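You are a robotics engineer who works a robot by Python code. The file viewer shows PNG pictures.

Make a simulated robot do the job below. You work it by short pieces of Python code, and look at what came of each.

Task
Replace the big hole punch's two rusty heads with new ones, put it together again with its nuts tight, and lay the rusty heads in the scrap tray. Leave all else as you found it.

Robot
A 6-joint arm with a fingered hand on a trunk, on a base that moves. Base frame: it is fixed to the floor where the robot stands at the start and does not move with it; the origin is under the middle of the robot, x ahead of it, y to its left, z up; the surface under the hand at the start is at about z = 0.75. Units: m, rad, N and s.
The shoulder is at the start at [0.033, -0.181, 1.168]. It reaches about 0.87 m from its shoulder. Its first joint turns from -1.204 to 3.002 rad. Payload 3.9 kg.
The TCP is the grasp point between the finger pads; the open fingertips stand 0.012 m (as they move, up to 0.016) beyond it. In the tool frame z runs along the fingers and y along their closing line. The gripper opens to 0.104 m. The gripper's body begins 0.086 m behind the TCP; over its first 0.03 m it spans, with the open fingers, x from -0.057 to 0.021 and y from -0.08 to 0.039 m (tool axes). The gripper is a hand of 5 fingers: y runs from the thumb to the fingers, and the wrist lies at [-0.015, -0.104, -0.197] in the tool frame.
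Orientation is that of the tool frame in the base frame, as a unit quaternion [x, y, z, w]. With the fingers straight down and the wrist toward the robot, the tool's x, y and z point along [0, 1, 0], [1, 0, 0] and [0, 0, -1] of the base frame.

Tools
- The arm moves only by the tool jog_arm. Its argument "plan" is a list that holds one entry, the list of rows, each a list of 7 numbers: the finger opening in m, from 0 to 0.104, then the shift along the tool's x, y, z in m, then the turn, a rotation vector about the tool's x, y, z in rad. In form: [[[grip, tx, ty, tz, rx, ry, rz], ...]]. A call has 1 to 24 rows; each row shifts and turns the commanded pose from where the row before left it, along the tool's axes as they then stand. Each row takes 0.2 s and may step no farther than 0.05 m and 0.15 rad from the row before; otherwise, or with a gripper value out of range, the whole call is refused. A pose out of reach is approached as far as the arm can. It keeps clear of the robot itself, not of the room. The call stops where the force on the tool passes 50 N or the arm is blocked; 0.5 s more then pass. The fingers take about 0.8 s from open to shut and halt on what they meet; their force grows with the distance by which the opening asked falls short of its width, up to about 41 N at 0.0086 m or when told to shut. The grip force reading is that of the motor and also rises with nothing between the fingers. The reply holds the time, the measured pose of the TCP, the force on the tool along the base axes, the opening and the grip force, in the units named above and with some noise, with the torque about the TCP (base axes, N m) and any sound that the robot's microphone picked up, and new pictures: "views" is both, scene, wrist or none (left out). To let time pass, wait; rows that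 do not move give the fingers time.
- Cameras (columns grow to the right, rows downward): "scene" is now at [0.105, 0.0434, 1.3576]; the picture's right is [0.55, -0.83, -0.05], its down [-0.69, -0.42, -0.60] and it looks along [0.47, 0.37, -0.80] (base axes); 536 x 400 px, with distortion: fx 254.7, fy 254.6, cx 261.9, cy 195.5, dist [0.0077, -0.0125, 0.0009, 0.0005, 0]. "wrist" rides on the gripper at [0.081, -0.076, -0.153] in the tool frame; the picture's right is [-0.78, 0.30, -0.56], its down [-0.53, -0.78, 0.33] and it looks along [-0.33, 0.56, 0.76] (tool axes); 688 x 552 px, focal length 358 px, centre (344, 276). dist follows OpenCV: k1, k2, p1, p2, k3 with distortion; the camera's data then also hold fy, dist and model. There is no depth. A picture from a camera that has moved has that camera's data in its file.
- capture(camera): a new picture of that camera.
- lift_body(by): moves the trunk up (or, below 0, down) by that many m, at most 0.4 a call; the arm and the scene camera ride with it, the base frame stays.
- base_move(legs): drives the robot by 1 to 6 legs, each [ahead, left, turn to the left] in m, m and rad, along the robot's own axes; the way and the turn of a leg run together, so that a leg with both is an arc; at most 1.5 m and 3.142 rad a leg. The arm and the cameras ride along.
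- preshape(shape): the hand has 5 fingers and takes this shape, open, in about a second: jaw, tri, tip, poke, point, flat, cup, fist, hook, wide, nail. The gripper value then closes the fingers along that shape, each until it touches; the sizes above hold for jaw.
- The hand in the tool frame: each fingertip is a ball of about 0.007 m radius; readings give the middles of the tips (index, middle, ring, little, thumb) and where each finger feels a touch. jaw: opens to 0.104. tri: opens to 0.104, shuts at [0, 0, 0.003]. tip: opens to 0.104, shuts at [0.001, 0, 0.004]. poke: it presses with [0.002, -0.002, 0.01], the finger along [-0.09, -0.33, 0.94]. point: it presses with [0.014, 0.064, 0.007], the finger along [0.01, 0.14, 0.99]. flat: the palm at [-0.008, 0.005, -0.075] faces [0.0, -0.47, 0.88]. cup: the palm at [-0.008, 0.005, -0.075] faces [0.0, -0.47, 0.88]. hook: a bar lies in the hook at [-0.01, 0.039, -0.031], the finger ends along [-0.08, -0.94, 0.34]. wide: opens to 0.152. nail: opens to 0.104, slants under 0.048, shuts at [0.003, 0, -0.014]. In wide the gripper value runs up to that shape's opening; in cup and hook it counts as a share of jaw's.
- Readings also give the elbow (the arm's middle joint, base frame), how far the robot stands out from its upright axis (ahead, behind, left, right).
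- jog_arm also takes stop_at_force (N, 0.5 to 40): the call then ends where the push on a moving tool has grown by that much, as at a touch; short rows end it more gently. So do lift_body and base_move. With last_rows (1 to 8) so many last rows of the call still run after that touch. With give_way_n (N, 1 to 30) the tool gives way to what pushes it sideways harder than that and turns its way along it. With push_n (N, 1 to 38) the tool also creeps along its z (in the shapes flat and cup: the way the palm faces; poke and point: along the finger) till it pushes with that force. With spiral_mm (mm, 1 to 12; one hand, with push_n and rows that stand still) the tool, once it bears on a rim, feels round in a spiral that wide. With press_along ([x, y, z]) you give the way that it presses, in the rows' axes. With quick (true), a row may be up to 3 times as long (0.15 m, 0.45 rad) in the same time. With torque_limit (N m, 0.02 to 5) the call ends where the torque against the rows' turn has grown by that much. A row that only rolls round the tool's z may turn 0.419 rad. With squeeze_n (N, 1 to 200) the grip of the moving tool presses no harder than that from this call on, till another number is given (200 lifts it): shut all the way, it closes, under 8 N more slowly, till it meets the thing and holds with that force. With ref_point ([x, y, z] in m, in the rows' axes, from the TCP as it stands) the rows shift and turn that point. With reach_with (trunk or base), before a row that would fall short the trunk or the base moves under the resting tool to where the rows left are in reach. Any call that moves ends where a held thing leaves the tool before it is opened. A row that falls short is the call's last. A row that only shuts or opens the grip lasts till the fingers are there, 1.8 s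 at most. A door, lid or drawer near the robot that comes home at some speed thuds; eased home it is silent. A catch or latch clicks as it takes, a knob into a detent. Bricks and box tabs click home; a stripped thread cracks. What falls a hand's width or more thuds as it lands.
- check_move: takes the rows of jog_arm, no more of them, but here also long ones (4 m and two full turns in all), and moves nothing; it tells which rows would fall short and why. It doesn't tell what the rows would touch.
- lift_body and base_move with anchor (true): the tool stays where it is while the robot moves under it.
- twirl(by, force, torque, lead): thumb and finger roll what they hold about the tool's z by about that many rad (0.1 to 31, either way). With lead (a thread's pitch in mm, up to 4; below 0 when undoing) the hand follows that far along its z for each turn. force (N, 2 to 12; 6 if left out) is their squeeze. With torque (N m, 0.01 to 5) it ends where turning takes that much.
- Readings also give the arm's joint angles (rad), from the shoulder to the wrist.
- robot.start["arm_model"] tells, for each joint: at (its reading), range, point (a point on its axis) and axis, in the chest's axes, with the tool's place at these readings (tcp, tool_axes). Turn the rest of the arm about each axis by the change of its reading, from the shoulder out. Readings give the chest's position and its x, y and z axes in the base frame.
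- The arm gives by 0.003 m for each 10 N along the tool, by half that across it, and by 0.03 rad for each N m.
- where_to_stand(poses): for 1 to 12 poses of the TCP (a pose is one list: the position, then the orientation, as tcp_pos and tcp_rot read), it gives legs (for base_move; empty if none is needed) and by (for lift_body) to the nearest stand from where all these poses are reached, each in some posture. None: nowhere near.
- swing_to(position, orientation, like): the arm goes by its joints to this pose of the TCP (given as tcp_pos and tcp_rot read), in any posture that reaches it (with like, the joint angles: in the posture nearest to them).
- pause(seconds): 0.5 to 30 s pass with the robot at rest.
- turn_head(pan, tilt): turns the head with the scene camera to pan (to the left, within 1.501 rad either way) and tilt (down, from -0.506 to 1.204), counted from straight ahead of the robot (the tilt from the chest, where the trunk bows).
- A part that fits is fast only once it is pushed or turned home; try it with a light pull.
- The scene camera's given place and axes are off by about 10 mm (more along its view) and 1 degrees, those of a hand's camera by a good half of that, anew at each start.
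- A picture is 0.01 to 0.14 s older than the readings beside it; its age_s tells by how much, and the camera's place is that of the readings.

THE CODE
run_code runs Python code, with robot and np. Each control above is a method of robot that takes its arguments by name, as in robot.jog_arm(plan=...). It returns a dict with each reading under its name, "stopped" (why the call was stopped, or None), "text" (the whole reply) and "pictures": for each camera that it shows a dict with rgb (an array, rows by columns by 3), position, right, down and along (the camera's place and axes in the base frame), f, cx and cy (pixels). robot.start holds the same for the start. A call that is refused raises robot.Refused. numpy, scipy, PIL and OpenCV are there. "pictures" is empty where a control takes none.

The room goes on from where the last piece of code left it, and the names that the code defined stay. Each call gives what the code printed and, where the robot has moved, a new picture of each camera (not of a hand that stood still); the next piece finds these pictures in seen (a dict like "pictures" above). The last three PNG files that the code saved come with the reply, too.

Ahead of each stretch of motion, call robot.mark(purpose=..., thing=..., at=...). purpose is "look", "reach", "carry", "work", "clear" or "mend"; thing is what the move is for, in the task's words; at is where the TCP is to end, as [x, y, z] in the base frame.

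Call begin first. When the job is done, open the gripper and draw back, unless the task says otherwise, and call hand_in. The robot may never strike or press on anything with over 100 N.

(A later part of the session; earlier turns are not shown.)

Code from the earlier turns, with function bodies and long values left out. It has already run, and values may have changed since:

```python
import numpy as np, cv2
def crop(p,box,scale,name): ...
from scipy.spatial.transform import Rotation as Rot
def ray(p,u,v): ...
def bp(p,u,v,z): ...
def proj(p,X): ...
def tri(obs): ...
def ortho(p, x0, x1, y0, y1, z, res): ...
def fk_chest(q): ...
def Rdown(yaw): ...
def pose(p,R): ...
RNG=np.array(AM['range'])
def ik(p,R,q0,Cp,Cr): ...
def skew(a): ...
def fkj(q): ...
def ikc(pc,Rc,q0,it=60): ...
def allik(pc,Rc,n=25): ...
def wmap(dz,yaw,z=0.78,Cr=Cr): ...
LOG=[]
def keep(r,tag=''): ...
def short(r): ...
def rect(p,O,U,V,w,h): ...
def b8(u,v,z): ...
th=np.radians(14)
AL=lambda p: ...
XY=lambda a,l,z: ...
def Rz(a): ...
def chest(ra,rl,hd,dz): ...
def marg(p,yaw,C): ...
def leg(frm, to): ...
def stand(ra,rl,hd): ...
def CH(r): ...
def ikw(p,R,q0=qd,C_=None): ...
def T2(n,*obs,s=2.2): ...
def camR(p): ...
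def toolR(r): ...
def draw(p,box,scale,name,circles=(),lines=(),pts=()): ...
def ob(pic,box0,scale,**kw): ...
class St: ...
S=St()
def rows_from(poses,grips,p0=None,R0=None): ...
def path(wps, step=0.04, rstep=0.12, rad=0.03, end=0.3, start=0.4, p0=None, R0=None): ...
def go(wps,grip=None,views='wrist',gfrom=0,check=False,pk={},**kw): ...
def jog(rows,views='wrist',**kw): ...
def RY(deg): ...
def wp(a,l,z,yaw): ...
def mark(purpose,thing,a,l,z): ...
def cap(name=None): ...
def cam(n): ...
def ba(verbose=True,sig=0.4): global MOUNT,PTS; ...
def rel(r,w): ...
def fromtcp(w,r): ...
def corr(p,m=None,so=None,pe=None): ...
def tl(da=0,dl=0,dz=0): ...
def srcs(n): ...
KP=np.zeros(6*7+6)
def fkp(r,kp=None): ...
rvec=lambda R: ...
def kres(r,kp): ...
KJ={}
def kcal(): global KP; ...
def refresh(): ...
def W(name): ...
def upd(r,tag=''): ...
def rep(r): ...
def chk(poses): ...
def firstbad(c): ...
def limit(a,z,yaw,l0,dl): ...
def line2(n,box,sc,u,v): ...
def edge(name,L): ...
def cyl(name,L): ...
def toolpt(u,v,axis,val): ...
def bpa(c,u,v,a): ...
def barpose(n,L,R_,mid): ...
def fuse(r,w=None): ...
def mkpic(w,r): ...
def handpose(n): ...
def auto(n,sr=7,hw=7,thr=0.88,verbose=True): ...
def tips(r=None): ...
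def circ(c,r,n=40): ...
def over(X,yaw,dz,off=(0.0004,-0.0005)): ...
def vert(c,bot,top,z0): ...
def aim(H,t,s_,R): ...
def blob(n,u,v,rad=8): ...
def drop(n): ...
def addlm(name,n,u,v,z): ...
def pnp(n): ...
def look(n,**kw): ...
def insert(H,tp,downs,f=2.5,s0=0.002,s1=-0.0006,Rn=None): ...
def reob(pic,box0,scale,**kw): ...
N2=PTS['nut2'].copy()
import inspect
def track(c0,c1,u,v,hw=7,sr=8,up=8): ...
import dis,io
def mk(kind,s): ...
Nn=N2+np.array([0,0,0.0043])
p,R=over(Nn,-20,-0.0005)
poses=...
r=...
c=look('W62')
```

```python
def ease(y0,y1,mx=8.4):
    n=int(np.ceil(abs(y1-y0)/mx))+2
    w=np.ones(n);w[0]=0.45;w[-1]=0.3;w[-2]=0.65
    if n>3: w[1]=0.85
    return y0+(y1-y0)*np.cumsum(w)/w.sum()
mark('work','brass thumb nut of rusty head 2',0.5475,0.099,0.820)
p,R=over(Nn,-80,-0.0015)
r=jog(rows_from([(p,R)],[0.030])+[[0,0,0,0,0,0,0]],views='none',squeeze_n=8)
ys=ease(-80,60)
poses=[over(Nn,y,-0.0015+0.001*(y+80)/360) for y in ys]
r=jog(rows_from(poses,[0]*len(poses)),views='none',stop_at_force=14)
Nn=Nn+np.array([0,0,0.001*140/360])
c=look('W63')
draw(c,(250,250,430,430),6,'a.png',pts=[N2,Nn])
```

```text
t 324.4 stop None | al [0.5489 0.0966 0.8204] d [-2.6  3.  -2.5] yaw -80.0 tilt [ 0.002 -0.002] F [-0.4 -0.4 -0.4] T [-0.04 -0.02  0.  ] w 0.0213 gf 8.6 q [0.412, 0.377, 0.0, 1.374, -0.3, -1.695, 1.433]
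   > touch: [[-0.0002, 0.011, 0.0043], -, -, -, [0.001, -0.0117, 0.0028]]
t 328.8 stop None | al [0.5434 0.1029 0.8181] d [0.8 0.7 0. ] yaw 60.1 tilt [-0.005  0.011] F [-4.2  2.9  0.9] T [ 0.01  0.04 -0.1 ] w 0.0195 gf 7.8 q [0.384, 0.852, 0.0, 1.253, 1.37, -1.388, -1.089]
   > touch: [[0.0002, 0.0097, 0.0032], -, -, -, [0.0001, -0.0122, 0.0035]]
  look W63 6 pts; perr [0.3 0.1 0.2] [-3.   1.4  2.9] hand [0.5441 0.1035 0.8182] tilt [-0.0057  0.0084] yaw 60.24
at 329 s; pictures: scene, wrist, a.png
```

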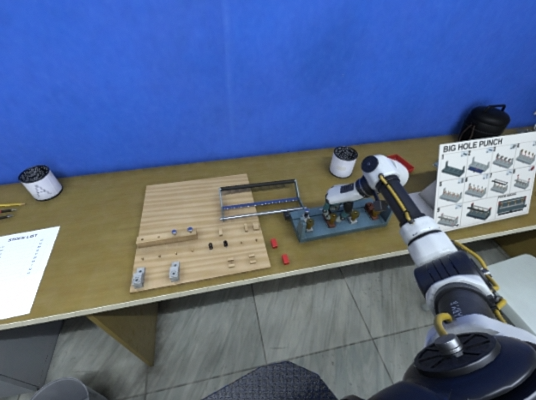

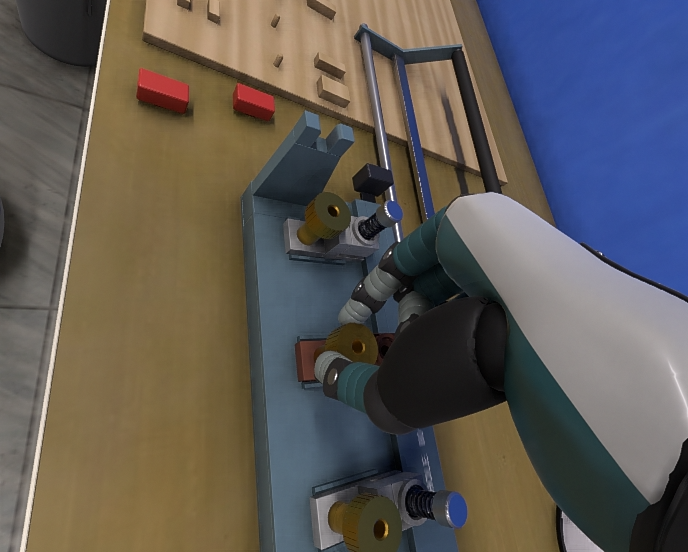

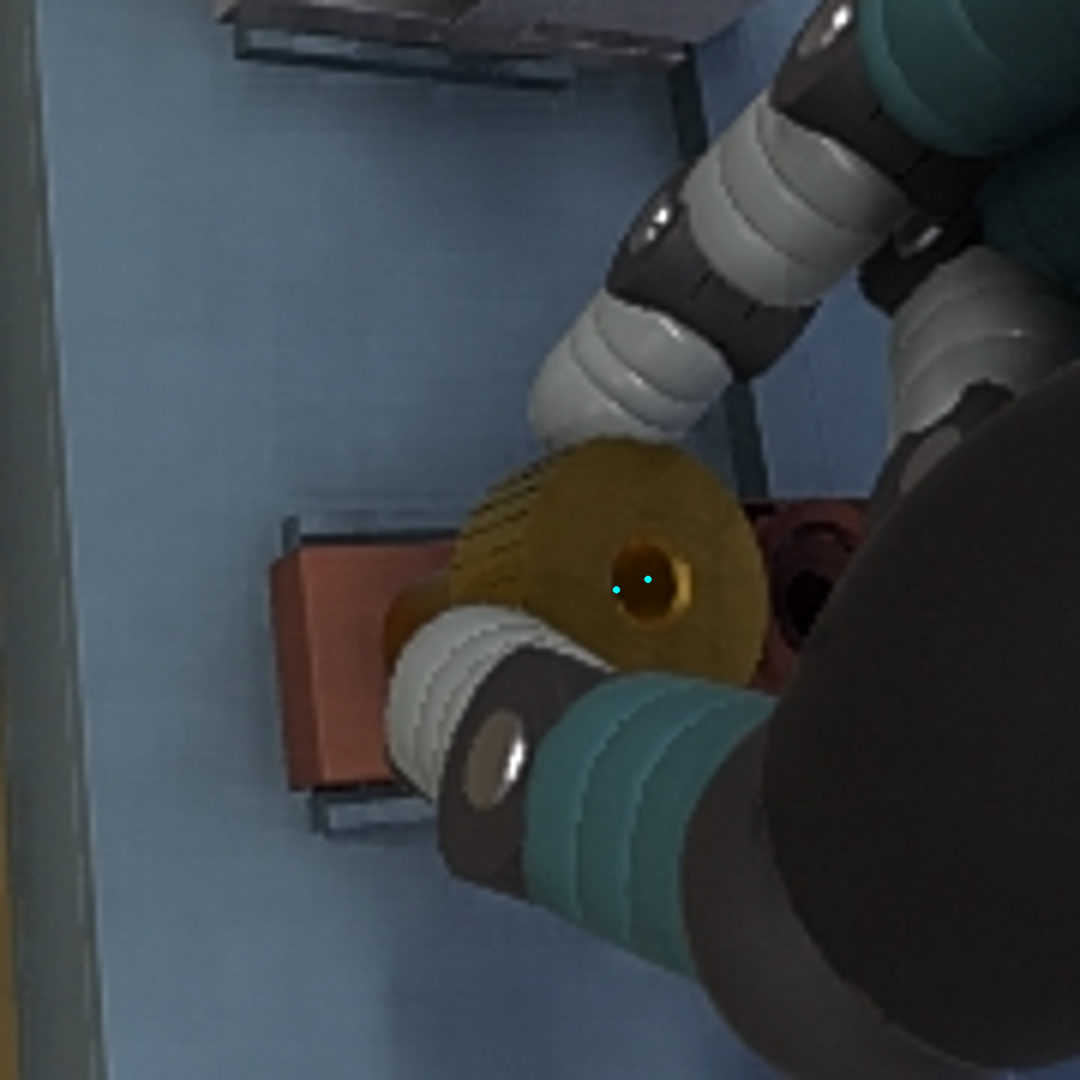

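```python
def short(f):
    out=[]
    for i in dis.get_instructions(f):
        if i.opname in('RESUME','PUSH_NULL','PRECALL','CACHE','POP_TOP','KW_NAMES'): continue
        out.append((i.argrepr or i.opname).replace('NULL + ','').replace('NULL|self + ','') + ('=' if i.opname.startswith('STORE') else ''))
    return ' '.join(out)
for f in [upd,rep,rows_from,look,jog,over]:
    print(f.__name__,':',short(f),'\n')
print(S.r['tcp_pos'],AL(np.array(S.r['tcp_pos'])))
```

```text
upd : keep + NULL r, tag CALL r S r= fkp + NULL r CALL UNPACK_SEQUENCE S p= S R= r RETURN_VALUE 

rep : fkp + NULL r CALL UNPACK_SEQUENCE p, R= np degrees + NULL|self np arctan2 + NULL|self R (1, 1) BINARY_SUBSCR R (0, 1) BINARY_SUBSCR CALL th - CALL yaw= np array + NULL|self r 'force' BINARY_SUBSCR CALL F= np array + NULL|self r 'ft_torque' BINARY_SUBSCR CALL Tq= print + NULL 't' r 'clock' BINARY_SUBSCR 'stop' r 'stopped' BINARY_SUBSCR '| al' AL + NULL p CALL 'd' np round + NULL|self AL + NULL r 'tcp_pos' BINARY_SUBSCR p - CALL 1000 * 1 CALL 'yaw %.1f' yaw % 'tilt' np round + NULL|self AL + NULL R None None BUILD_SLICE 2 BUILD_TUPLE BINARY_SUBSCR CALL None 2 BINARY_SLICE 3 CALL 'F' np round + NULL|self AL + NULL F CALL 1 CALL 'T' np round + NULL|self AL + NULL Tq CALL 2 CALL 'w' r 'grip_width' BINARY_SUBSCR 'gf' r 'grip_force' BINARY_SUBSCR 'q' r 'joint angles' BINARY_SUBSCR CALL BUILD_SET frozenset({'grip_force', "joints allow a turn about the tool's z of", 'grip_width', 'elbow', 'stands out', 'trunk travel left (down, up)', 'tcp_rot', 'clock', 'force', 'head pan, tilt', 'fingertips', 'robot x, y, heading', 'shape', 'ft_torque', 'joint angles', 'chest axes', 'chest position', 'tcp_pos'}) SET_UPDATE known= r 'text' BINARY_SUBSCR split + NULL|self '\n' CALL GET_ITER to L3 l= l split + NULL|self ':'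 CALL 0 BINARY_SUBSCR known CONTAINS_OP to L2 to L1 print + NULL '   >' l CALL to L1 END_FOR None 

rows_from : p0 to L1 S p to L2 p0 p, R0= to L3 S R to L4 R0 R= BUILD_LIST rows= zip + NULL poses, grips CALL GET_ITER to L10 UNPACK_SEQUENCE UNPACK_SEQUENCE pn, Rn= g= rows append + NULL|self float + NULL g CALL BUILD_LIST R T pn, p - @ GET_ITER x SWAP BUILD_LIST SWAP GET_ITER to L7 x= float + NULL x CALL LIST_APPEND to L6 END_FOR SWAP x= + Rot from_matrix + NULL|self R T Rn @ CALL as_rotvec + NULL|self CALL GET_ITER x SWAP BUILD_LIST SWAP GET_ITER to L9 x= float + NULL x CALL LIST_APPEND to L8 END_FOR SWAP x= + CALL pn, Rn R, p= to L5 END_FOR rows RETURN_VALUE SWAP SWAP x= RERAISE SWAP SWAP x= RERAISE 

look : W + NULL n CALL w= auto + NULL n BUILD_TUPLE 'verbose' False BUILD_MAP kw DICT_MERGE CALL_FUNCTION_EX pnp + NULL n CALL k= k 3 bool(<) to L1 drop + NULL n CALL handpose + NULL n CALL UNPACK_SEQUENCE S p= S R= PERR get + NULL|self n np zeros + NULL|self 6 CALL CALL pe= print + NULL '  look' n, k 'pts; perr' np round + NULL|self AL + NULL pe None 3 BINARY_SLICE CALL 1000 * 1 CALL np round + NULL|self AL + NULL pe 3 None BINARY_SLICE CALL 1000 * 1 CALL 'hand' AL + NULL S p CALL 'tilt' np round + NULL|self AL + NULL S R None None BUILD_SLICE 2 BUILD_TUPLE BINARY_SUBSCR CALL None 2 BINARY_SLICE 4 CALL 'yaw %.2f' np degrees + NULL|self np arctan2 + NULL|self S R (1, 1) BINARY_SUBSCR S R (0, 1) BINARY_SUBSCR CALL th - CALL % CALL cam + NULL n CALL RETURN_VALUE 

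jog : views TO_BOOL to L1 views, kw 'views' STORE_SUBSCR= upd + NULL robot jog_arm () 'plan' rows GET_ITER row x SWAP BUILD_LIST SWAP GET_ITER to L5 row, row= GET_ITER x SWAP BUILD_LIST SWAP GET_ITER to L4 x= float + NULL x CALL LIST_APPEND to L3 END_FOR SWAP x= LIST_APPEND to L2 END_FOR SWAP x= row= BUILD_LIST BUILD_MAP kw DICT_MERGE CALL_FUNCTION_EX CALL r, rows= -1 BINARY_SUBSCR 0 BINARY_SUBSCR S grip= rep + NULL r CALL r RETURN_VALUE SWAP SWAP x= RERAISE SWAP SWAP x= row= RERAISE 

over : RY + NULL yaw CALL R= np array + NULL|self X CALL R, off 0 BINARY_SUBSCR off 1 BINARY_SUBSCR 0 BUILD_LIST @ - 0 0 dz BUILD_LIST + R BUILD_TUPLE RETURN_VALUE 

[0.503, 0.2322, 0.8181] [0.5442 0.1036 0.8181]
at 329 s; pictures: none, as the robot has not moved
```

```python
fs=[k for k,v in globals().items() if callable(v) and hasattr(v,'__code__')]
print(fs)
for f in ['fkp','keep','handpose','W','cam']:
    print(f,':',short(globals()[f]),'\n')
print(type(KP),np.shape(KP),KP); print(type(KJ),KJ if np.size(KJ)<50 else np.shape(KJ)); print(len(LOG),type(LOG[-1]), LOG[-1] if len(str(LOG[-1]))<1500 else str(LOG[-1])[:1500])
```

```text
104.5893,  -490.4833,   474.5802, -1047.2343,   235.3407,   386.9501,    65.1326,
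         -232.662 ,  1155.0096,  -417.5179,   274.7396,    49.2362,   -16.8914,  -367.3406,  1170.5278,  -239.6365,   172.3901,    74.2825,    98.5817,
         -130.3078,  1242.929 ,   -25.4436,     0.    ,     0.    ,     0.    ,     0.    ,     0.    ,     0.    ,     0.    ,     0.    ,     0.    ],
       [  -52.7491,     5.5068,  1248.8744,  -675.1814,  -553.2622,   -26.0782,   804.3234,     4.025 ,   956.8426,  -450.4728,  -551.8562,   380.9915,
          481.2007,  1111.47  ,   309.1607,   -21.5874,  -132.2551,   509.0749,   102.0303,  1152.0195,   474.2792,   139.4174,  -153.6306,   343.1763,
          584.9661,   477.8626,   995.9729,    29.9495,  -123.8018,    41.8106,  -122.85  ,   212.3753,  1225.6854,    36.587 ,   -83.4191,    18.1213,
         -102.3929,    14.7658,  1245.7117,     0.    ,     0.    ,     0.    ,     0.    ,     0.    ,     0.    ,     0.    ,     0.    ,     0.    ],
       [    0.    ,     0.    ,     0.    ,   447.8819,  -221.3089,    20.6014,     0.    ,     0.    ,     0.    ,   343.6817,  -222.467 ,  -287.0392,
            0.    ,     0.    ,     0.    ,   461.7375,  -184.514 ,   -52.4714,     0.    ,     0.    ,     0.    ,   458.2674,    40.7804,  -195.7759,
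            0.    ,     0.    ,     0.    ,   432.3495,    -4.0248,  -251.1133,     0.    ,     0.    ,     0.    ,   475.4124,   153.3223,    21.8058,
            0.    ,     0.    ,     0.    ,   495.5609,    52.4715,    40.8213,     0.    ,     0.    ,     0.    ,     0.    ,     0.    ,     0.    ],
       [    0.    ,     0.    ,     0.    ,   221.2151,   448.3465,     7.0267,     0.    ,     0.    ,     0.    ,   169.1502,   447.7763,  -144.5152,
            0.    ,     0.    ,     0.    ,    -1.1511,   134.0983,  -481.6808,     0.    ,     0.    ,     0.    ,  -195.9306,   189.5445,  -419.1469,
            0.    ,     0.    ,     0.    ,   -92.9499,   461.8713,  -167.4373,     0.    ,     0.    ,     0.    ,  -146.6015,   468.2506,   -96.1742,
            0.    ,     0.    ,     0.    ,   -51.7812,   497.2009,   -10.4905,     0.    ,     0.    ,     0.    ,     0.    ,     0.    ,     0.    ],
       [    0.    ,     0.    ,     0.    ,   -21.5834,     2.8203,   499.5262,     0.    ,     0.    ,     0.    ,   321.3583,     2.2289,   383.0458,
            0.    ,     0.    ,     0.    ,   191.8263,   444.9409,   123.4117,     0.    ,     0.    ,     0.    ,    40.0306,   460.8795,   189.7045,
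            0.    ,     0.    ,     0.    ,   233.3118,   191.4646,   398.6315,     0.    ,     0.    ,     0.    ,   -49.9125,    85.0512,   490.1788,
            0.    ,     0.    ,     0.    ,   -41.6938,     6.1696,   498.2206,     0.    ,     0.    ,     0.    ,     0.    ,     0.    ,     0.    ],
       [ 1120.1299,  -552.5705,    49.7478,  -222.8088,  -419.7667,   354.2603,   858.3345,  -555.4646,  -719.1808,    23.3941,  -419.8455,   352.1917,
         1153.6616,  -462.6455,  -132.3784,    10.2115,   -42.5588,   237.7276,  1145.2144,   100.6211,  -490.7743,    88.3729,   -66.1234,   192.6595,
         1079.8995,   -10.007 ,  -629.4576,    42.9689,  -229.0331,    77.3598,  1188.4733,   383.7467,    52.6282,    57.0653,  -180.4147,    26.8439,
         1238.9655,   131.945 ,   100.2744,     0.    ,     0.    ,     0.    ,   131.4777,  1243.0629,     2.8567,  -189.1   ,    20.2554,  -110.7194],
       [  552.2921,  1121.2206,    18.3834,   387.403 ,  -204.1561,   812.9488,   422.8779,  1119.7959,  -360.1824,   809.3254,  -206.2769,   308.8974,
           -3.2822,   336.294 , -1203.9085,   424.3323,   378.5614,   104.5893,  -490.4833,   474.5802, -1047.2343,   235.3407,   386.9501,    65.1326,
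         -232.662 ,  1155.0096,  -417.5179,   274.7396,    49.2362,   -16.8914,  -367.3406,  1170.5278,  -239.6365,   172.3901,    74.2825,    98.5817,
         -130.3078,  1242.929 ,   -25.4436,     0.    ,     0.    ,     0.    ,  1243.0536,  -131.489 ,     5.3318,    20.4325,   189.7484,   -84.1949],
       [  -52.7491,     5.5068,  1248.8744,  -675.1814,  -553.2622,   -26.0782,   804.3234,     4.025 ,   956.8426,  -450.4728,  -551.8562,   380.9915,
          481.2007,  1111.47  ,   309.1607,   -21.5874,  -132.2551,   509.0749,   102.0303,  1152.0195,   474.2792,   139.4174,  -153.6306,   343.1763,
          584.9661,   477.8626,   995.9729,    29.9495,  -123.8018,    41.8106,  -122.85  ,   212.3753,  1225.6854,    36.587 ,   -83.4191,    18.1213,
         -102.3929,    14.7658,  1245.7117,     0.    ,     0.    ,     0.    ,     5.6027,     2.28  , -1249.9854,   -95.7221,  -100.3965,    -0.6122],
       [    0.    ,     0.    ,     0.    ,   447.9148,  -221.1564,    21.519 ,     0.    ,     0.    ,     0.    ,   344.326 ,  -222.3158,  -286.3847,
            0.    ,     0.    ,     0.    ,   462.0884,  -183.6547,   -52.4034,     0.    ,     0.    ,     0.    ,   458.2762,    41.687 ,  -195.5658,
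            0.    ,     0.    ,     0.    ,   432.7463,    -3.5223,  -250.4378,     0.    ,     0.    ,     0.    ,   475.2727,   153.6318,    22.6723,
            0.    ,     0.    ,     0.    ,   495.4673,    52.6461,    41.7307,     0.    ,     0.    ,     0.    ,    52.7347,   497.2045,     2.7669],
       [    0.    ,     0.    ,     0.    ,   221.0559,   448.4207,     7.2905,     0.    ,     0.    ,     0.    ,   169.2111,   447.8506,  -144.2131,
            0.    ,     0.    ,     0.    ,    -1.1992,   134.4001,  -481.5965,     0.    ,     0.    ,     0.    ,  -196.0597,   189.7808,  -418.9795,
            0.    ,     0.    ,     0.    ,   -92.9658,   461.9763,  -167.1386,     0.    ,     0.    ,     0.    ,  -146.785 ,   468.246 ,   -95.9158,
            0.    ,     0.    ,     0.    ,   -51.9669,   497.1868,   -10.2339,     0.    ,     0.    ,     0.    ,   497.2058,   -52.7464,     2.0631],
       [    0.    ,     0.    ,     0.    ,   -22.5239,     2.9826,   499.4844,     0.    ,     0.    ,     0.    ,   320.6368,     2.3935,   383.6499,
            0.    ,     0.    ,     0.    ,   190.981 ,   445.206 ,   123.7691,     0.    ,     0.    ,     0.    ,    39.2973,   460.7018,   190.2905,
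            0.    ,     0.    ,     0.    ,   232.5701,   191.2214,   399.1822,     0.    ,     0.    ,     0.    ,   -50.7039,    84.5162,   490.1908,
            0.    ,     0.    ,     0.    ,   -42.5735,     5.8038,   498.1513,     0.    ,     0.    ,     0.    ,     2.3433,     2.5339,  -499.989 ]]))}
76 <class 'tuple'> ('', {'stopped': None, 'text': "clock: 328.8\ntcp_pos: [0.503, 0.2322, 0.8181]\ntcp_rot: [0.139, 0.99, 0.005, -0.004]\nforce: [-4.8, 1.8, 0.9]\nft_torque: [0.0, 0.04, -0.1]\ngrip_width: 0.0195\ngrip_force: 7.8\nshape: tip\nfingertips: [[0.0008, 0.014, 0.003], [-0.0079, -0.0035, -0.0595], [-0.0249, -0.0039, -0.0662], [-0.0371, -0.006, -0.0697], [0.0037, -0.0156, 0.0028]]\ntouch: [[0.0002, 0.0097, 0.0032], -, -, -, [0.0001, -0.0122, 0.0035]]\njoint angles: [0.384, 0.852, 0.0, 1.253, 1.37, -1.388, -1.089]\nelbow: [0.1742, 0.1333, 1.0359]\njoints allow a turn about the tool's z of: [3.665, -0.524]\ntrunk travel left (down, up): [-0.334, 0.123]\nrobot x, y, heading: [-0.1269, 0.4655, 0.456]\nstands out: [0.524, 0.308, 0.296, 0.632]\nchest position: [-0.1428, 0.4526, 1.2294]\nchest axes: [[0.8961, 0.4418, -0.0417], [-0.4421, 0.897, 0.0035], [0.0389, 0.0153, 0.9991]]\nhead pan, tilt: [-0.449, 0.75]", 'clock': 328.8, 'tcp_pos': [0.503, 0.2322, 0.8181], 'tcp_rot': [0.139, 0.99, 0.005, -0.004], 'force': [-4.8, 1.8, 0.9], 'ft_torque': [0.0, 0.04, -0.1], 'grip_width': 0.0195, 'grip_force': 7.8, 'shape': 'tip', 'fingertips': [[0.0008, 0.014, 0.003], [-0.0079, -0.0035, -0.0595], [-0.0249, -0.0039, -0.0662], [-0.0371, -0.006, -0.0697], [0.0037, -0.0156, 0.0028]], 'touch': [[0.0002, 0.0097, 0.0032], None, None, None, [0.0001, -0.0122, 0.0035]], 'joint angles': [0.384, 0.852, 0.0, 1.253, 1.37, -1.388, -1.089], 'elbow': [0.1742, 0.1333, 1.0359], "joints allow a turn about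 the tool's z of": [3.
at 329 s; pictures: none, as the robot has not moved
```

```python
print(fs)
for f in ['fkp','keep','handpose','W','cam']:
    print(f,':',short(globals()[f]),'\n')
print(type(KP),np.shape(KP)); print(type(KJ))
try: print({k:np.shape(v) for k,v in KJ.items()})
except Exception as e: print(e)
```

```text
['crop', 'least_squares', 'ray', 'bp', 'proj', 'tri', 'ortho', 'fk_chest', 'Rdown', 'pose', 'ik', 'skew', 'fkj', 'ikc', 'allik', 'wmap', 'keep', 'short', 'rect', 'b8', 'AL', 'XY', 'Rz', 'chest', 'marg', 'leg', 'stand', 'CH', 'ikw', 'T2', 'camR', 'toolR', 'draw', 'tips', 'ob', 'corr', 'ba', 'upd', 'rep', 'rows_from', 'path', 'go', 'jog', 'RY', 'wp', 'W', 'mark', 'cap', 'cam', 'rel', 'fromtcp', 'tl', 'srcs', 'fkp', 'rvec', 'kres', 'kcal', 'mkpic', 'refresh', 'chk', 'firstbad', 'limit', 'line2', 'edge', 'cyl', 'toolpt', 'bpa', 'barpose', 'fuse', 'handpose', 'gray', 'auto', 'look', 'circ', 'over', 'vert', 'aim', 'blob', 'drop', 'addlm', 'pnp', 'insert', 'reob', 'f', 'track', 'mk', 'ease']
fkp : kp to L1 KP to L2 kp kp= r 'joint angles' BINARY_SUBSCR q= np eye + NULL|self 3 CALL R= np zeros + NULL|self 3 CALL t= enumerate + NULL idx CALL GET_ITER to L4 UNPACK_SEQUENCE j, i= kp 6 j * 6 j * 6 + BINARY_SLICE e= cv2 Rodrigues + NULL|self e 3 None BINARY_SLICE copy + NULL|self CALL CALL 0 BINARY_SUBSCR Re= R PT i BINARY_SUBSCR e None 3 BINARY_SLICE + Re PT i BINARY_SUBSCR @ - @ t + t, R= Re @ R= q, i BINARY_SUBSCR AT i BINARY_SUBSCR - d= np eye + NULL|self 3 CALL np sin + NULL|self d CALL KS i BINARY_SUBSCR * + 1 np cos + NULL|self d CALL - K2 i BINARY_SUBSCR * + Ri= R PT i BINARY_SUBSCR Ri PT i BINARY_SUBSCR @ - @ t + t, R= Ri @ R= to L3 END_FOR kp 36 42 BINARY_SLICE e, R= TC e None 3 BINARY_SLICE + @ t + p, R= cv2 Rodrigues + NULL|self e 3 None BINARY_SLICE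 copy + NULL|self CALL CALL 0 BINARY_SUBSCR @ TR @ R= CH + NULL r CALL c, c= 0 BINARY_SUBSCR c 1 BINARY_SUBSCR p @ + c 1 BINARY_SUBSCR R @ BUILD_TUPLE RETURN_VALUE 

keep : LOG append + NULL|self tag, r BUILD_TUPLE CALL r RETURN_VALUE 

handpose : cam + NULL n CALL c= corr + NULL TCAM CALL tc= camR + NULL c CALL camR + NULL tc CALL T @ R, c= 'position' BINARY_SUBSCR R, tc 'position' BINARY_SUBSCR @ - R BUILD_TUPLE RETURN_VALUE 

W : S r 'pictures' BINARY_SUBSCR get + NULL|self 'wrist' CALL COPY TO_BOOL to L1 robot capture + NULL|self 'wrist' ('camera',) CALL_KW 'pictures' BINARY_SUBSCR 'wrist' BINARY_SUBSCR w= mkpic + NULL w S r CALL PICS name STORE_SUBSCR= S st STAND name STORE_SUBSCR= cam + NULL name CALL RETURN_VALUE 

cam : corr + NULL PICS n BINARY_SUBSCR SOFF get + NULL|self STAND n BINARY_SUBSCR CALL PERR get + NULL|self n CALL ('so', 'pe') CALL_KW RETURN_VALUE 

<class 'numpy.ndarray'> (48,)
<class 'dict'>
setting an array element with a sequence. The requested array has an inhomogeneous shape after 2 dimensions. The detected shape was (2, 12) + inhomogeneous part.
at 329 s; pictures: none, as the robot has not moved
```

```python
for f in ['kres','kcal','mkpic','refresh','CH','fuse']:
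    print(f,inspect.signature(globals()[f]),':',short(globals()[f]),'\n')
for tag,r_ in LOG[-40:]:
    p,R=fkp(r_);Rm=Rot.from_quat(r_['tcp_rot']).as_matrix()
    yaw=np.degrees(np.arctan2(R[1,1],R[0,1])-th)
    print(r_['clock'],np.round(AL(p),4),'%5.0f'%yaw,np.round(AL(np.array(r_['tcp_pos'])-p)*1000,1),np.round(AL(Rot.from_matrix(Rm@R.T).as_rotvec())*1000,1),r_['chest position'])
```

```text
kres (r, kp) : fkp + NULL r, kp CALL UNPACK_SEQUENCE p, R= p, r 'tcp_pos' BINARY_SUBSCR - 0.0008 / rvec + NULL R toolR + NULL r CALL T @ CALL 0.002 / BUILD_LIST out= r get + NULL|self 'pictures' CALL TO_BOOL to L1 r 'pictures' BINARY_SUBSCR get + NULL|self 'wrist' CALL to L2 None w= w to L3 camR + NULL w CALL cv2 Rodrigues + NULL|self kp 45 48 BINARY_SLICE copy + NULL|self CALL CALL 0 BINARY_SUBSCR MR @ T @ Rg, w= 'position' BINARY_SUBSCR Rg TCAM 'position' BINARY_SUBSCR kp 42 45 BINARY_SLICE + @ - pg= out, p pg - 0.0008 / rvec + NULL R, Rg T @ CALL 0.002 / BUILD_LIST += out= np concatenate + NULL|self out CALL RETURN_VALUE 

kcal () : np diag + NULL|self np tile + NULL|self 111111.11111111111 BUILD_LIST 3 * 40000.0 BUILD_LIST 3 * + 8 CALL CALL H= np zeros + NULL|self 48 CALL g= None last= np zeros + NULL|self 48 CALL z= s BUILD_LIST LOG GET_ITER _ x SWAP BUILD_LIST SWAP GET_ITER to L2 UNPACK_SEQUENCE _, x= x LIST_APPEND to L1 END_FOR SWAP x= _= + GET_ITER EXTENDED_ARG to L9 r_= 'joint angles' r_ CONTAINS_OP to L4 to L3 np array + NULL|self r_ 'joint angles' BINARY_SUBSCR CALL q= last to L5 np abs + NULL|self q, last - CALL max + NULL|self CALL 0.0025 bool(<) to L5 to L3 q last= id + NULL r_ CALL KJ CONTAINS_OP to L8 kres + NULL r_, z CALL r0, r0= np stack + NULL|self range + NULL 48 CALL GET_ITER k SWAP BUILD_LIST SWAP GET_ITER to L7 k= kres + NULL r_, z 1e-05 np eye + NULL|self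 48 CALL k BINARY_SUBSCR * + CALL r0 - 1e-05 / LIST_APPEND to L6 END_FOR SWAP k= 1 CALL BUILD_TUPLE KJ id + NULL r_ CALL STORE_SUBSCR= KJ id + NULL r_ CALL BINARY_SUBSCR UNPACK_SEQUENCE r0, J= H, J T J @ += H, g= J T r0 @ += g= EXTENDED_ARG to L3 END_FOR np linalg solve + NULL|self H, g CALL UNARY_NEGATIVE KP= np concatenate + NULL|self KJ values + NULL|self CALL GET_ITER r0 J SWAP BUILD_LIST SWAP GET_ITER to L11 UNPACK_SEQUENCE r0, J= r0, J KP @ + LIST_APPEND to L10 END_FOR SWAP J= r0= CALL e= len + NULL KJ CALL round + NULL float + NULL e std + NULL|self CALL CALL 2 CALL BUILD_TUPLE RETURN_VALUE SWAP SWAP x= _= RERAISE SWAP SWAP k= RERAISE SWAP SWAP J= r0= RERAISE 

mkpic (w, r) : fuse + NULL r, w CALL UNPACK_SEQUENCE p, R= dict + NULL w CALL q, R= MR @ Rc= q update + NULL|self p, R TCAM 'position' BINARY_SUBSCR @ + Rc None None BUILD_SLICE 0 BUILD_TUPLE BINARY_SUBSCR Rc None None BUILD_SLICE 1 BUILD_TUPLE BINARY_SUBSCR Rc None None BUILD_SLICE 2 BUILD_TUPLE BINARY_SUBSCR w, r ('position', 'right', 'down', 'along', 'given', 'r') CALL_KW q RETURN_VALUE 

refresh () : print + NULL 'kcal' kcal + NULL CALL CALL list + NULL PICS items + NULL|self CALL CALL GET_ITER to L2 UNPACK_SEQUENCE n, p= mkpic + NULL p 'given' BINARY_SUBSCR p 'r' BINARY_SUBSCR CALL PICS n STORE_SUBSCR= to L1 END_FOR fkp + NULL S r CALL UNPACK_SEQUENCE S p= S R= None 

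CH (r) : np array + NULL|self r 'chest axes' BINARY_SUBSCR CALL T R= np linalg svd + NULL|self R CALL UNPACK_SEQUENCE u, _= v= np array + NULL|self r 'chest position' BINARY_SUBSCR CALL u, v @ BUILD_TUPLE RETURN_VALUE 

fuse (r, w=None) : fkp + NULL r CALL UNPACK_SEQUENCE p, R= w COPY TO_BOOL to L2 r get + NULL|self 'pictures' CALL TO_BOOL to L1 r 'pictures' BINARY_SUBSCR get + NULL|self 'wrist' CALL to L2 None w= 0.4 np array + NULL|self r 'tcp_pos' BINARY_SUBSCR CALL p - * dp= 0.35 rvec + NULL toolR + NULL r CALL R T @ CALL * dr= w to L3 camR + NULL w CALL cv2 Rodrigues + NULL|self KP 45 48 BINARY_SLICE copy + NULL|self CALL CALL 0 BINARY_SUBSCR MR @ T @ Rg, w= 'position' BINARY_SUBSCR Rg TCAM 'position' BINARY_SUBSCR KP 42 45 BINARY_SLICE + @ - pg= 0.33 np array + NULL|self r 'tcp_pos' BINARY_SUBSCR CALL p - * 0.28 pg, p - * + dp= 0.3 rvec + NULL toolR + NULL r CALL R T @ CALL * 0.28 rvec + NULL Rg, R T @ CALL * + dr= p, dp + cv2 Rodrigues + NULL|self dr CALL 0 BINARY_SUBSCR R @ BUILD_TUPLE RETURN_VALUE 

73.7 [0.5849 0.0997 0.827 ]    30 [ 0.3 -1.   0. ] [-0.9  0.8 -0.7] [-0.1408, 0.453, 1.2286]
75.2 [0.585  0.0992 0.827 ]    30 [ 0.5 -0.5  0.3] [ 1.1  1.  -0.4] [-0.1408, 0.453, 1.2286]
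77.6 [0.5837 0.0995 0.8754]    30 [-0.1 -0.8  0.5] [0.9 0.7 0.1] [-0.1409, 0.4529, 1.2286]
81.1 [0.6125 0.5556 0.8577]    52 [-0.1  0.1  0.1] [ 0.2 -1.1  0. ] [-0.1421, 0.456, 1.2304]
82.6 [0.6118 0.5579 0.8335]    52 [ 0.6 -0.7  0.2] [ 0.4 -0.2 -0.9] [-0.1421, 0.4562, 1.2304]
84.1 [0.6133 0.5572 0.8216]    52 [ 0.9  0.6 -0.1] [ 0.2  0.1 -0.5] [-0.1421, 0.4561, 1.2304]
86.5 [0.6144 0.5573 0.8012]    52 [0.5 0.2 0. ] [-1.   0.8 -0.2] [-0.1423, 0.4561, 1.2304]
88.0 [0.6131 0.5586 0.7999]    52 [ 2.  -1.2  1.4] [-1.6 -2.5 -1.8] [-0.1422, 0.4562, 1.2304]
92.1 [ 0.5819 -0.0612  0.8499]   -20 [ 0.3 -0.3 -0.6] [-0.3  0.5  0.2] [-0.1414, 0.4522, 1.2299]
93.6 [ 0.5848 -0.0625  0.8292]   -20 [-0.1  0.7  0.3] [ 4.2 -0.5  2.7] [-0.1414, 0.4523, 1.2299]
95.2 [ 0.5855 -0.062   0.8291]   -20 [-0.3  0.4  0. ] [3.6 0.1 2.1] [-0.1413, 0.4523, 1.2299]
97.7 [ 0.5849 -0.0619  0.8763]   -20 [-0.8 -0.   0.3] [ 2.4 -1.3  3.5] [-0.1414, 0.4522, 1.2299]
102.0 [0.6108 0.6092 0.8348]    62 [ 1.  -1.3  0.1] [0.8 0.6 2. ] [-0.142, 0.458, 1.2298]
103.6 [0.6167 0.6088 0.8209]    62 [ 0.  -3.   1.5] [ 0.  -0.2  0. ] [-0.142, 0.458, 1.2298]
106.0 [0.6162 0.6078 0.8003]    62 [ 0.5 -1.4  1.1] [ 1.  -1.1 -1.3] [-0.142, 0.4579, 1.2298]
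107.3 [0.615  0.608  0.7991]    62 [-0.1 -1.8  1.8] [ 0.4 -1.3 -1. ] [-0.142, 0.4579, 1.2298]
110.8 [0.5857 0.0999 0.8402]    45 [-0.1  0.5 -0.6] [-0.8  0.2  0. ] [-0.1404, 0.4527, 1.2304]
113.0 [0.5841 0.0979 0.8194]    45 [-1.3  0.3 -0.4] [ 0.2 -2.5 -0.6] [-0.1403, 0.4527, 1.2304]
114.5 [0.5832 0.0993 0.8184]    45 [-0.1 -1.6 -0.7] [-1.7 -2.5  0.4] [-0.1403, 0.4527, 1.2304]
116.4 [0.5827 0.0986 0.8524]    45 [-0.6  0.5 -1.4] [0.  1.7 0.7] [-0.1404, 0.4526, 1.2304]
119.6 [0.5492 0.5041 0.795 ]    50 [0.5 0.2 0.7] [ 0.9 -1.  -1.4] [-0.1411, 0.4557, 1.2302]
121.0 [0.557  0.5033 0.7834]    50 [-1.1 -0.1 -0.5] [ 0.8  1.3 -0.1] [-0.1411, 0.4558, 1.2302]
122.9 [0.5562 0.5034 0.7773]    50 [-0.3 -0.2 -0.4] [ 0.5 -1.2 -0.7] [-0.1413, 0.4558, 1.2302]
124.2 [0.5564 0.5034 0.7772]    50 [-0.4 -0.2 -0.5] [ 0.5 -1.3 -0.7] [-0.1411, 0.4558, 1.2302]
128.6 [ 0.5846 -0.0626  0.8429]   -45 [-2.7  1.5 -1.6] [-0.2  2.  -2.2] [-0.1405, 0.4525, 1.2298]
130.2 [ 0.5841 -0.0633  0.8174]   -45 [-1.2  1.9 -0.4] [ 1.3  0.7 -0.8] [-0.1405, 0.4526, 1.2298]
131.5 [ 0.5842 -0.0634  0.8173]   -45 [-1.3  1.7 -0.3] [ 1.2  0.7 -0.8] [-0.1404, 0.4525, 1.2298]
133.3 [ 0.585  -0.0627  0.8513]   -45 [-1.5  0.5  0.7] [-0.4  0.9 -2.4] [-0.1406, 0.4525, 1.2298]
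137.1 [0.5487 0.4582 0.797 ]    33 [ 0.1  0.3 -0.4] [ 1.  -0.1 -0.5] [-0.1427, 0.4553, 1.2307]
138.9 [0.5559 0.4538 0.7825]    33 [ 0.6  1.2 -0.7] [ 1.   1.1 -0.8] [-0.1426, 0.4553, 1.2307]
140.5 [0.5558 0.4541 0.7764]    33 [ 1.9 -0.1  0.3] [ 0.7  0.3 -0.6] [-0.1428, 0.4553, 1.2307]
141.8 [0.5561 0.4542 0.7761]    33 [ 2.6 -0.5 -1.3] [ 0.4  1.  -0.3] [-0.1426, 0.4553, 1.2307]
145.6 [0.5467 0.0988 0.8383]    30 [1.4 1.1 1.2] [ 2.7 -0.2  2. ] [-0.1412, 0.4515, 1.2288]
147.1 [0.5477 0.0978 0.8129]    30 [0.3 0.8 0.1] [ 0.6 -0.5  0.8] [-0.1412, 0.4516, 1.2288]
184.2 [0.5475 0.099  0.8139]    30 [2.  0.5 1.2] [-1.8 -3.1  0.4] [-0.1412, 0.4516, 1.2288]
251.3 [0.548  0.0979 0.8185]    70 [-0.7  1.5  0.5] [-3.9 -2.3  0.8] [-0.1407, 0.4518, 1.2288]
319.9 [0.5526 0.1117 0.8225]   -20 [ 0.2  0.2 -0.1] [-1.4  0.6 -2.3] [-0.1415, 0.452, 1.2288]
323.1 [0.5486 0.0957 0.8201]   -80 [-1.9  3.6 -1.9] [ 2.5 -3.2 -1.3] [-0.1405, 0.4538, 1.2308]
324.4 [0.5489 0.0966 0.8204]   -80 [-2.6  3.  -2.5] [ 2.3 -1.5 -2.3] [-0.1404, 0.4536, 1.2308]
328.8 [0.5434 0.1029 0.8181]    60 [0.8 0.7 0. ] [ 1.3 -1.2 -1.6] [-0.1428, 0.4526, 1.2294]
at 329 s; pictures: none, as the robot has not moved
```

```python
def upd(r,tag=''):
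    keep(r,tag);S.r=r;S.p,S.R=fuse(r);return r
refresh()
drop('W63');auto('W63',verbose=False);pnp('W63');S.p,S.R=handpose('W63');print(AL(S.p))
mark('mend','brass thumb nut of rusty head 2',0.5475,0.099,0.819)
ys=ease(60,-100)
poses=[(S.p.copy(),S.R.copy())]+[over(Nn,y,-0.0015) for y in ys]
p0=S.p.copy()
poses[1]=((p0+poses[1][0])/2,poses[1][1])
print(len(poses))
r=jog(rows_from(poses,[0.036]*len(poses)),views='wrist')
c=look('W64')
draw(c,(250,250,430,430),6,'a.png',pts=[N2,Nn])
print(AL(S.p),AL(over(Nn,-100,-0.0015)[0]))
```

```text
Traceback (most recent call last):
  File "code98", line 3, in <module>
    refresh()
    ~~~~~~~^^
  File "code28", line 39, in refresh
    print('kcal',kcal())
                 ~~~~^^
  File "code28", line 26, in kcal
    if 'joint angles' not in r_: continue
       ^^^^^^^^^^^^^^^^^^^^^^^^
TypeError: argument of type 'float' is not iterable
at 329 s; pictures: none, as the robot has not moved
```

```python
s=robot.start
import types,builtins
def gl(co):
    o=set(i.argval for i in dis.get_instructions(co) if i.opname=='LOAD_GLOBAL')
    for k_ in co.co_consts:
        if isinstance(k_,types.CodeType): o|=gl(k_)
    return o
use={}
for k_,v_ in list(globals().items()):
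    if callable(v_) and hasattr(v_,'__code__') and v_.__code__.co_filename.startswith('code'):
        for g_ in gl(v_.__code__):
            if not hasattr(builtins,g_) and not callable(globals().get(g_)): use.setdefault(g_,[]).append(k_)
print({k_:v_[:4] for k_,v_ in use.items()})
refresh()
ba(verbose=False)
```

```text
{'Image': ['crop', 'draw'], 'cv2': ['ray', 'ortho', 'ikc', 'rect'], 'np': ['ray', 'proj', 'tri', 'ortho'], 'AM': ['fk_chest'], 'RNG': ['ik', 'ikc', 'allik', 'wmap'], 'idx': ['ik', 'fkj', 'ikc', 'wmap'], 'K2': ['fkj', 'fkp'], 'PT': ['fkj', 'fkp'], 'TC': ['fkj', 'fkp'], 'AX': ['fkj'], 'TR': ['fkj', 'fkp'], 'AT': ['fkj', 'fkp'], 'KS': ['fkj', 'fkp'], 'rng': ['allik'], 'Cp': ['wmap'], 'qd': ['wmap', 'marg'], 'LOG': ['keep', 'kcal'], 'dis': ['short', 'gl'], 'P0': ['b8'], 'el': ['AL', 'XY', 'circ'], 'ea': ['AL', 'XY', 'circ'], 'ez': ['XY'], 'Cr': ['chest'], 'th': ['chest', 'marg', 'stand', 'rep'], 'C': ['ikw'], 'S': ['tips', 'upd', 'rows_from', 'path'], 'OBS': ['ob', 'ba', 'auto', 'drop'], 'MOUNT': ['corr', 'ba'], 'STAND': ['ba', 'W', 'cap', 'cam'], 'PICS': ['ba', 'W', 'cap', 'cam'], 'SR': ['ba', 'auto', 'pnp'], 'EXTRA': ['ba'], 'SOFF': ['ba', 'cam', 'auto', 'pnp'], 'TCAM': ['ba', 'fromtcp', 'srcs', 'kres'], 'PSIG': ['ba', 'auto', 'pnp'], 'SP': ['ba', 'auto', 'pnp'], 'TOOLOBS': ['ba'], 'PERR': ['ba', 'cam', 'auto', 'look'], 'PTS': ['ba', 'auto', 'addlm', 'pnp'], 'robot': ['go', 'jog', 'W', 'mark'], 'MR': ['rel', 'fromtcp', 'srcs', 'kres'], 'KP': ['fkp', 'kcal', 'fuse'], 'KJ': ['kcal'], 's': ['kcal'], 're': ['firstbad', 'limit'], 'HM': ['auto'], 'AUTOOBS': ['auto', 'drop', 'reob'], 'GONE': ['auto'], 'types': ['gl']}
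kcal (64, 0.89)
mount [-0.001   0.0022  0.0035 -0.0047 -0.0027  0.005 ] sd [0.0005 0.0004 0.0006 0.0009 0.0009 0.0006] chi 712 1182 extra [ 0.1 -0.5  0.8 -1.3  0.7 -0.6 -0.5 -0.1 -0.9 -0.2  0.3  0.5 -1.2 -0.7  1.  -0.3 -0.4  0.9  1.1 -0.2  0.9  0.8  0.8 -1.8 -0.1  0.4  0.2 -0.1  0. ]
soff {}
big residuals [('nut3', 'W25', [-0.7, -1.6]), ('tab1R', 'W25', [1.2, -0.2]), ('tab4L', 'W21', [0.2, -1.3]), ('seam3b', 'W27', [-1.2, 1.2]), ('restB4', 'W29', [-0.5, -1.4]), ('postRin', 'W35', [1.3, -0.1])]
W59 [-0.3  0.3  0.8] [-0.   0.2  0.2]
W60 [ 0.4 -0.   0.6] [-0.3 -1.   0.6]
W61 [ 0.3  0.  -0.5] [-0.3  0.6  1.4]
W62 [ 0.  -0.1 -0.1] [-0.   0.4  0.8]
W63 [ 0.3  0.1 -0. ] [-1.6  1.2  2.2]
at 329 s; pictures: none, as the robot has not moved
```

```python
S.p,S.R=handpose('W63');print(AL(S.p),AL(PTS['nut2']),AL(PTS['nut4']))
mark('mend','brass thumb nut of rusty head 2',0.5475,0.099,0.819)
ys=ease(60,-100)
poses=[(S.p.copy(),S.R.copy())]+[over(Nn,y,-0.0015) for y in ys]
p0=S.p.copy()
poses[1]=((p0+poses[1][0])/2,poses[1][1])
print(len(poses))
r=jog(rows_from(poses,[0.036]*len(poses)),views='wrist')
c=look('W64')
draw(c,(250,250,430,430),6,'a.png',pts=[N2,Nn])
print(AL(S.p),AL(over(Nn,-100,-0.0015)[0]))
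```

```text
[0.544  0.1034 0.818 ] [0.5475 0.099  0.8157] [ 0.548  -0.0607  0.8164]
23
t 334.9 stop None | al [0.5489 0.0952 0.817 ] d [-0.1 -0.1  2.7] yaw -100.5 tilt [ 0.003 -0.006] F [ 0.1 -0.1  0.6] T [-0.01  0.04 -0.01] w 0.0368 gf 0.0 q [0.557, 0.337, 0.0, 1.159, -0.36, -1.822, 1.709]
  look W64 5 pts; perr [-0.7  0.6  0.1] [-0.1 -0.3  0.2] hand [0.5485 0.096  0.8184] tilt [ 0.0033 -0.0069] yaw -100.43
[0.5485 0.096  0.8184] [0.547  0.0986 0.8192]
at 335 s; pictures: scene, wrist, a.png
```

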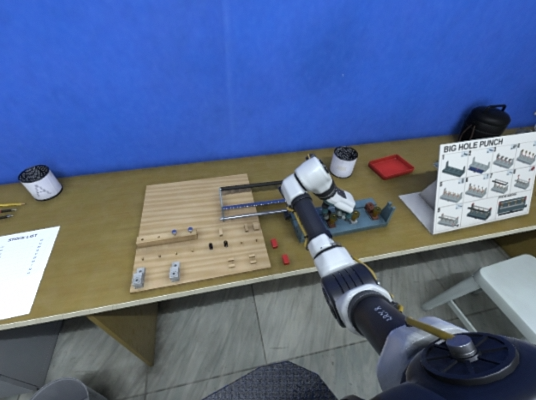

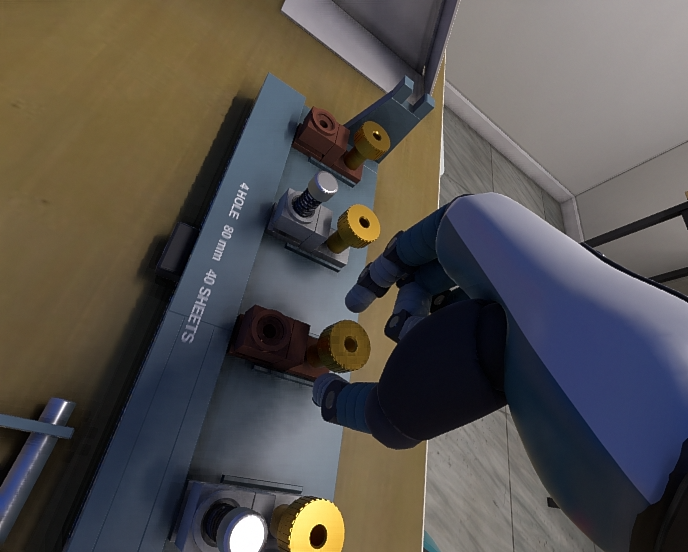

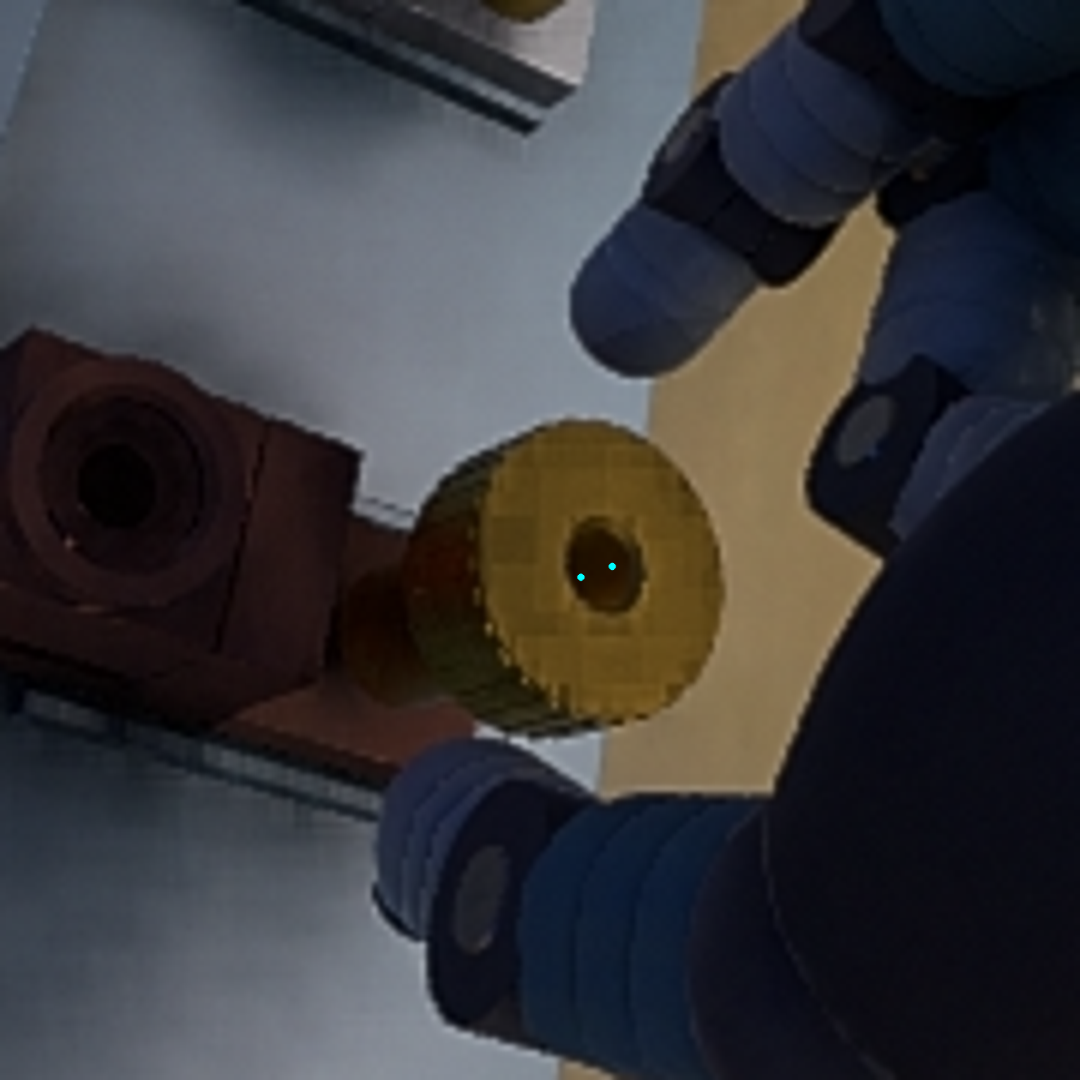

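```python
def roll_rows(y0,y1,g,lead=0.001):
    ys=np.r_[y0,ease(y0,y1)]
    return [[g,0,0,-lead*d/360,0,0,-np.radians(d)] for d in np.diff(ys)]
mark('work','brass thumb nut of rusty head 2',0.5475,0.099,0.820)
p,R=over(Nn,-100,-0.002)
rows=rows_from([(p,R)],[0.034])+[[0.032,0,0,0,0,0,0],[0,0,0,0,0,0,0]]
r=jog(rows,views='wrist',squeeze_n=8)
c=look('W65')
draw(c,(250,250,430,430),6,'a.png',pts=[N2,Nn])
F=AL(np.array(r['force']))
if np.hypot(F[0],F[1])<4:
    r=jog(roll_rows(-100,55,0),views='wrist',stop_at_force=14)
    c=look('W66')
    draw(c,(250,250,430,430),6,'b.png',pts=[N2,Nn])
```

```text
t 336.6 stop None | al [0.5472 0.0973 0.8177] d [0.1 0.7 1.4] yaw -100.0 tilt [0.001 0.006] F [ 0.2 -1.2  0.7] T [-0.   -0.01 -0.03] w 0.0213 gf 7.4 q [0.55, 0.339, 0.0, 1.178, -0.347, -1.831, 1.7]
   > mean force: [-0.03, -0.21, 0.1]
   > touch: [[0.0009, 0.0103, 0.0039], -, -, -, [-0.0016, -0.0125, 0.003]]
  look W65 6 pts; perr [-0.5  0.8  0.1] [-0.3 -0.5  0.9] hand [0.547  0.0981 0.8188] tilt [0.0022 0.0033] yaw -99.97
t 341.3 stop None | al [0.5487 0.0998 0.8202] d [-0.   0.1 -0.5] yaw 55.4 tilt [0.004 0.003] F [ 4.4 -0.4  0.5] T [-0.04 -0.02 -0.03] w 0.0182 gf 7.9 q [0.342, 0.873, 0.0, 1.304, 1.361, -1.318, -0.995]
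   > touch: [[-0.001, 0.012, 0.0041], -, -, -, [-0.0029, -0.0116, 0.0022]]
  look W66 6 pts; perr [-0.3 -0.3 -0.2] [0.1 0.1 1.4] hand [0.5484 0.0992 0.8201] tilt [0.0033 0.0026] yaw 55.46
at 341 s; pictures: scene, wrist, a.png, b.png
```

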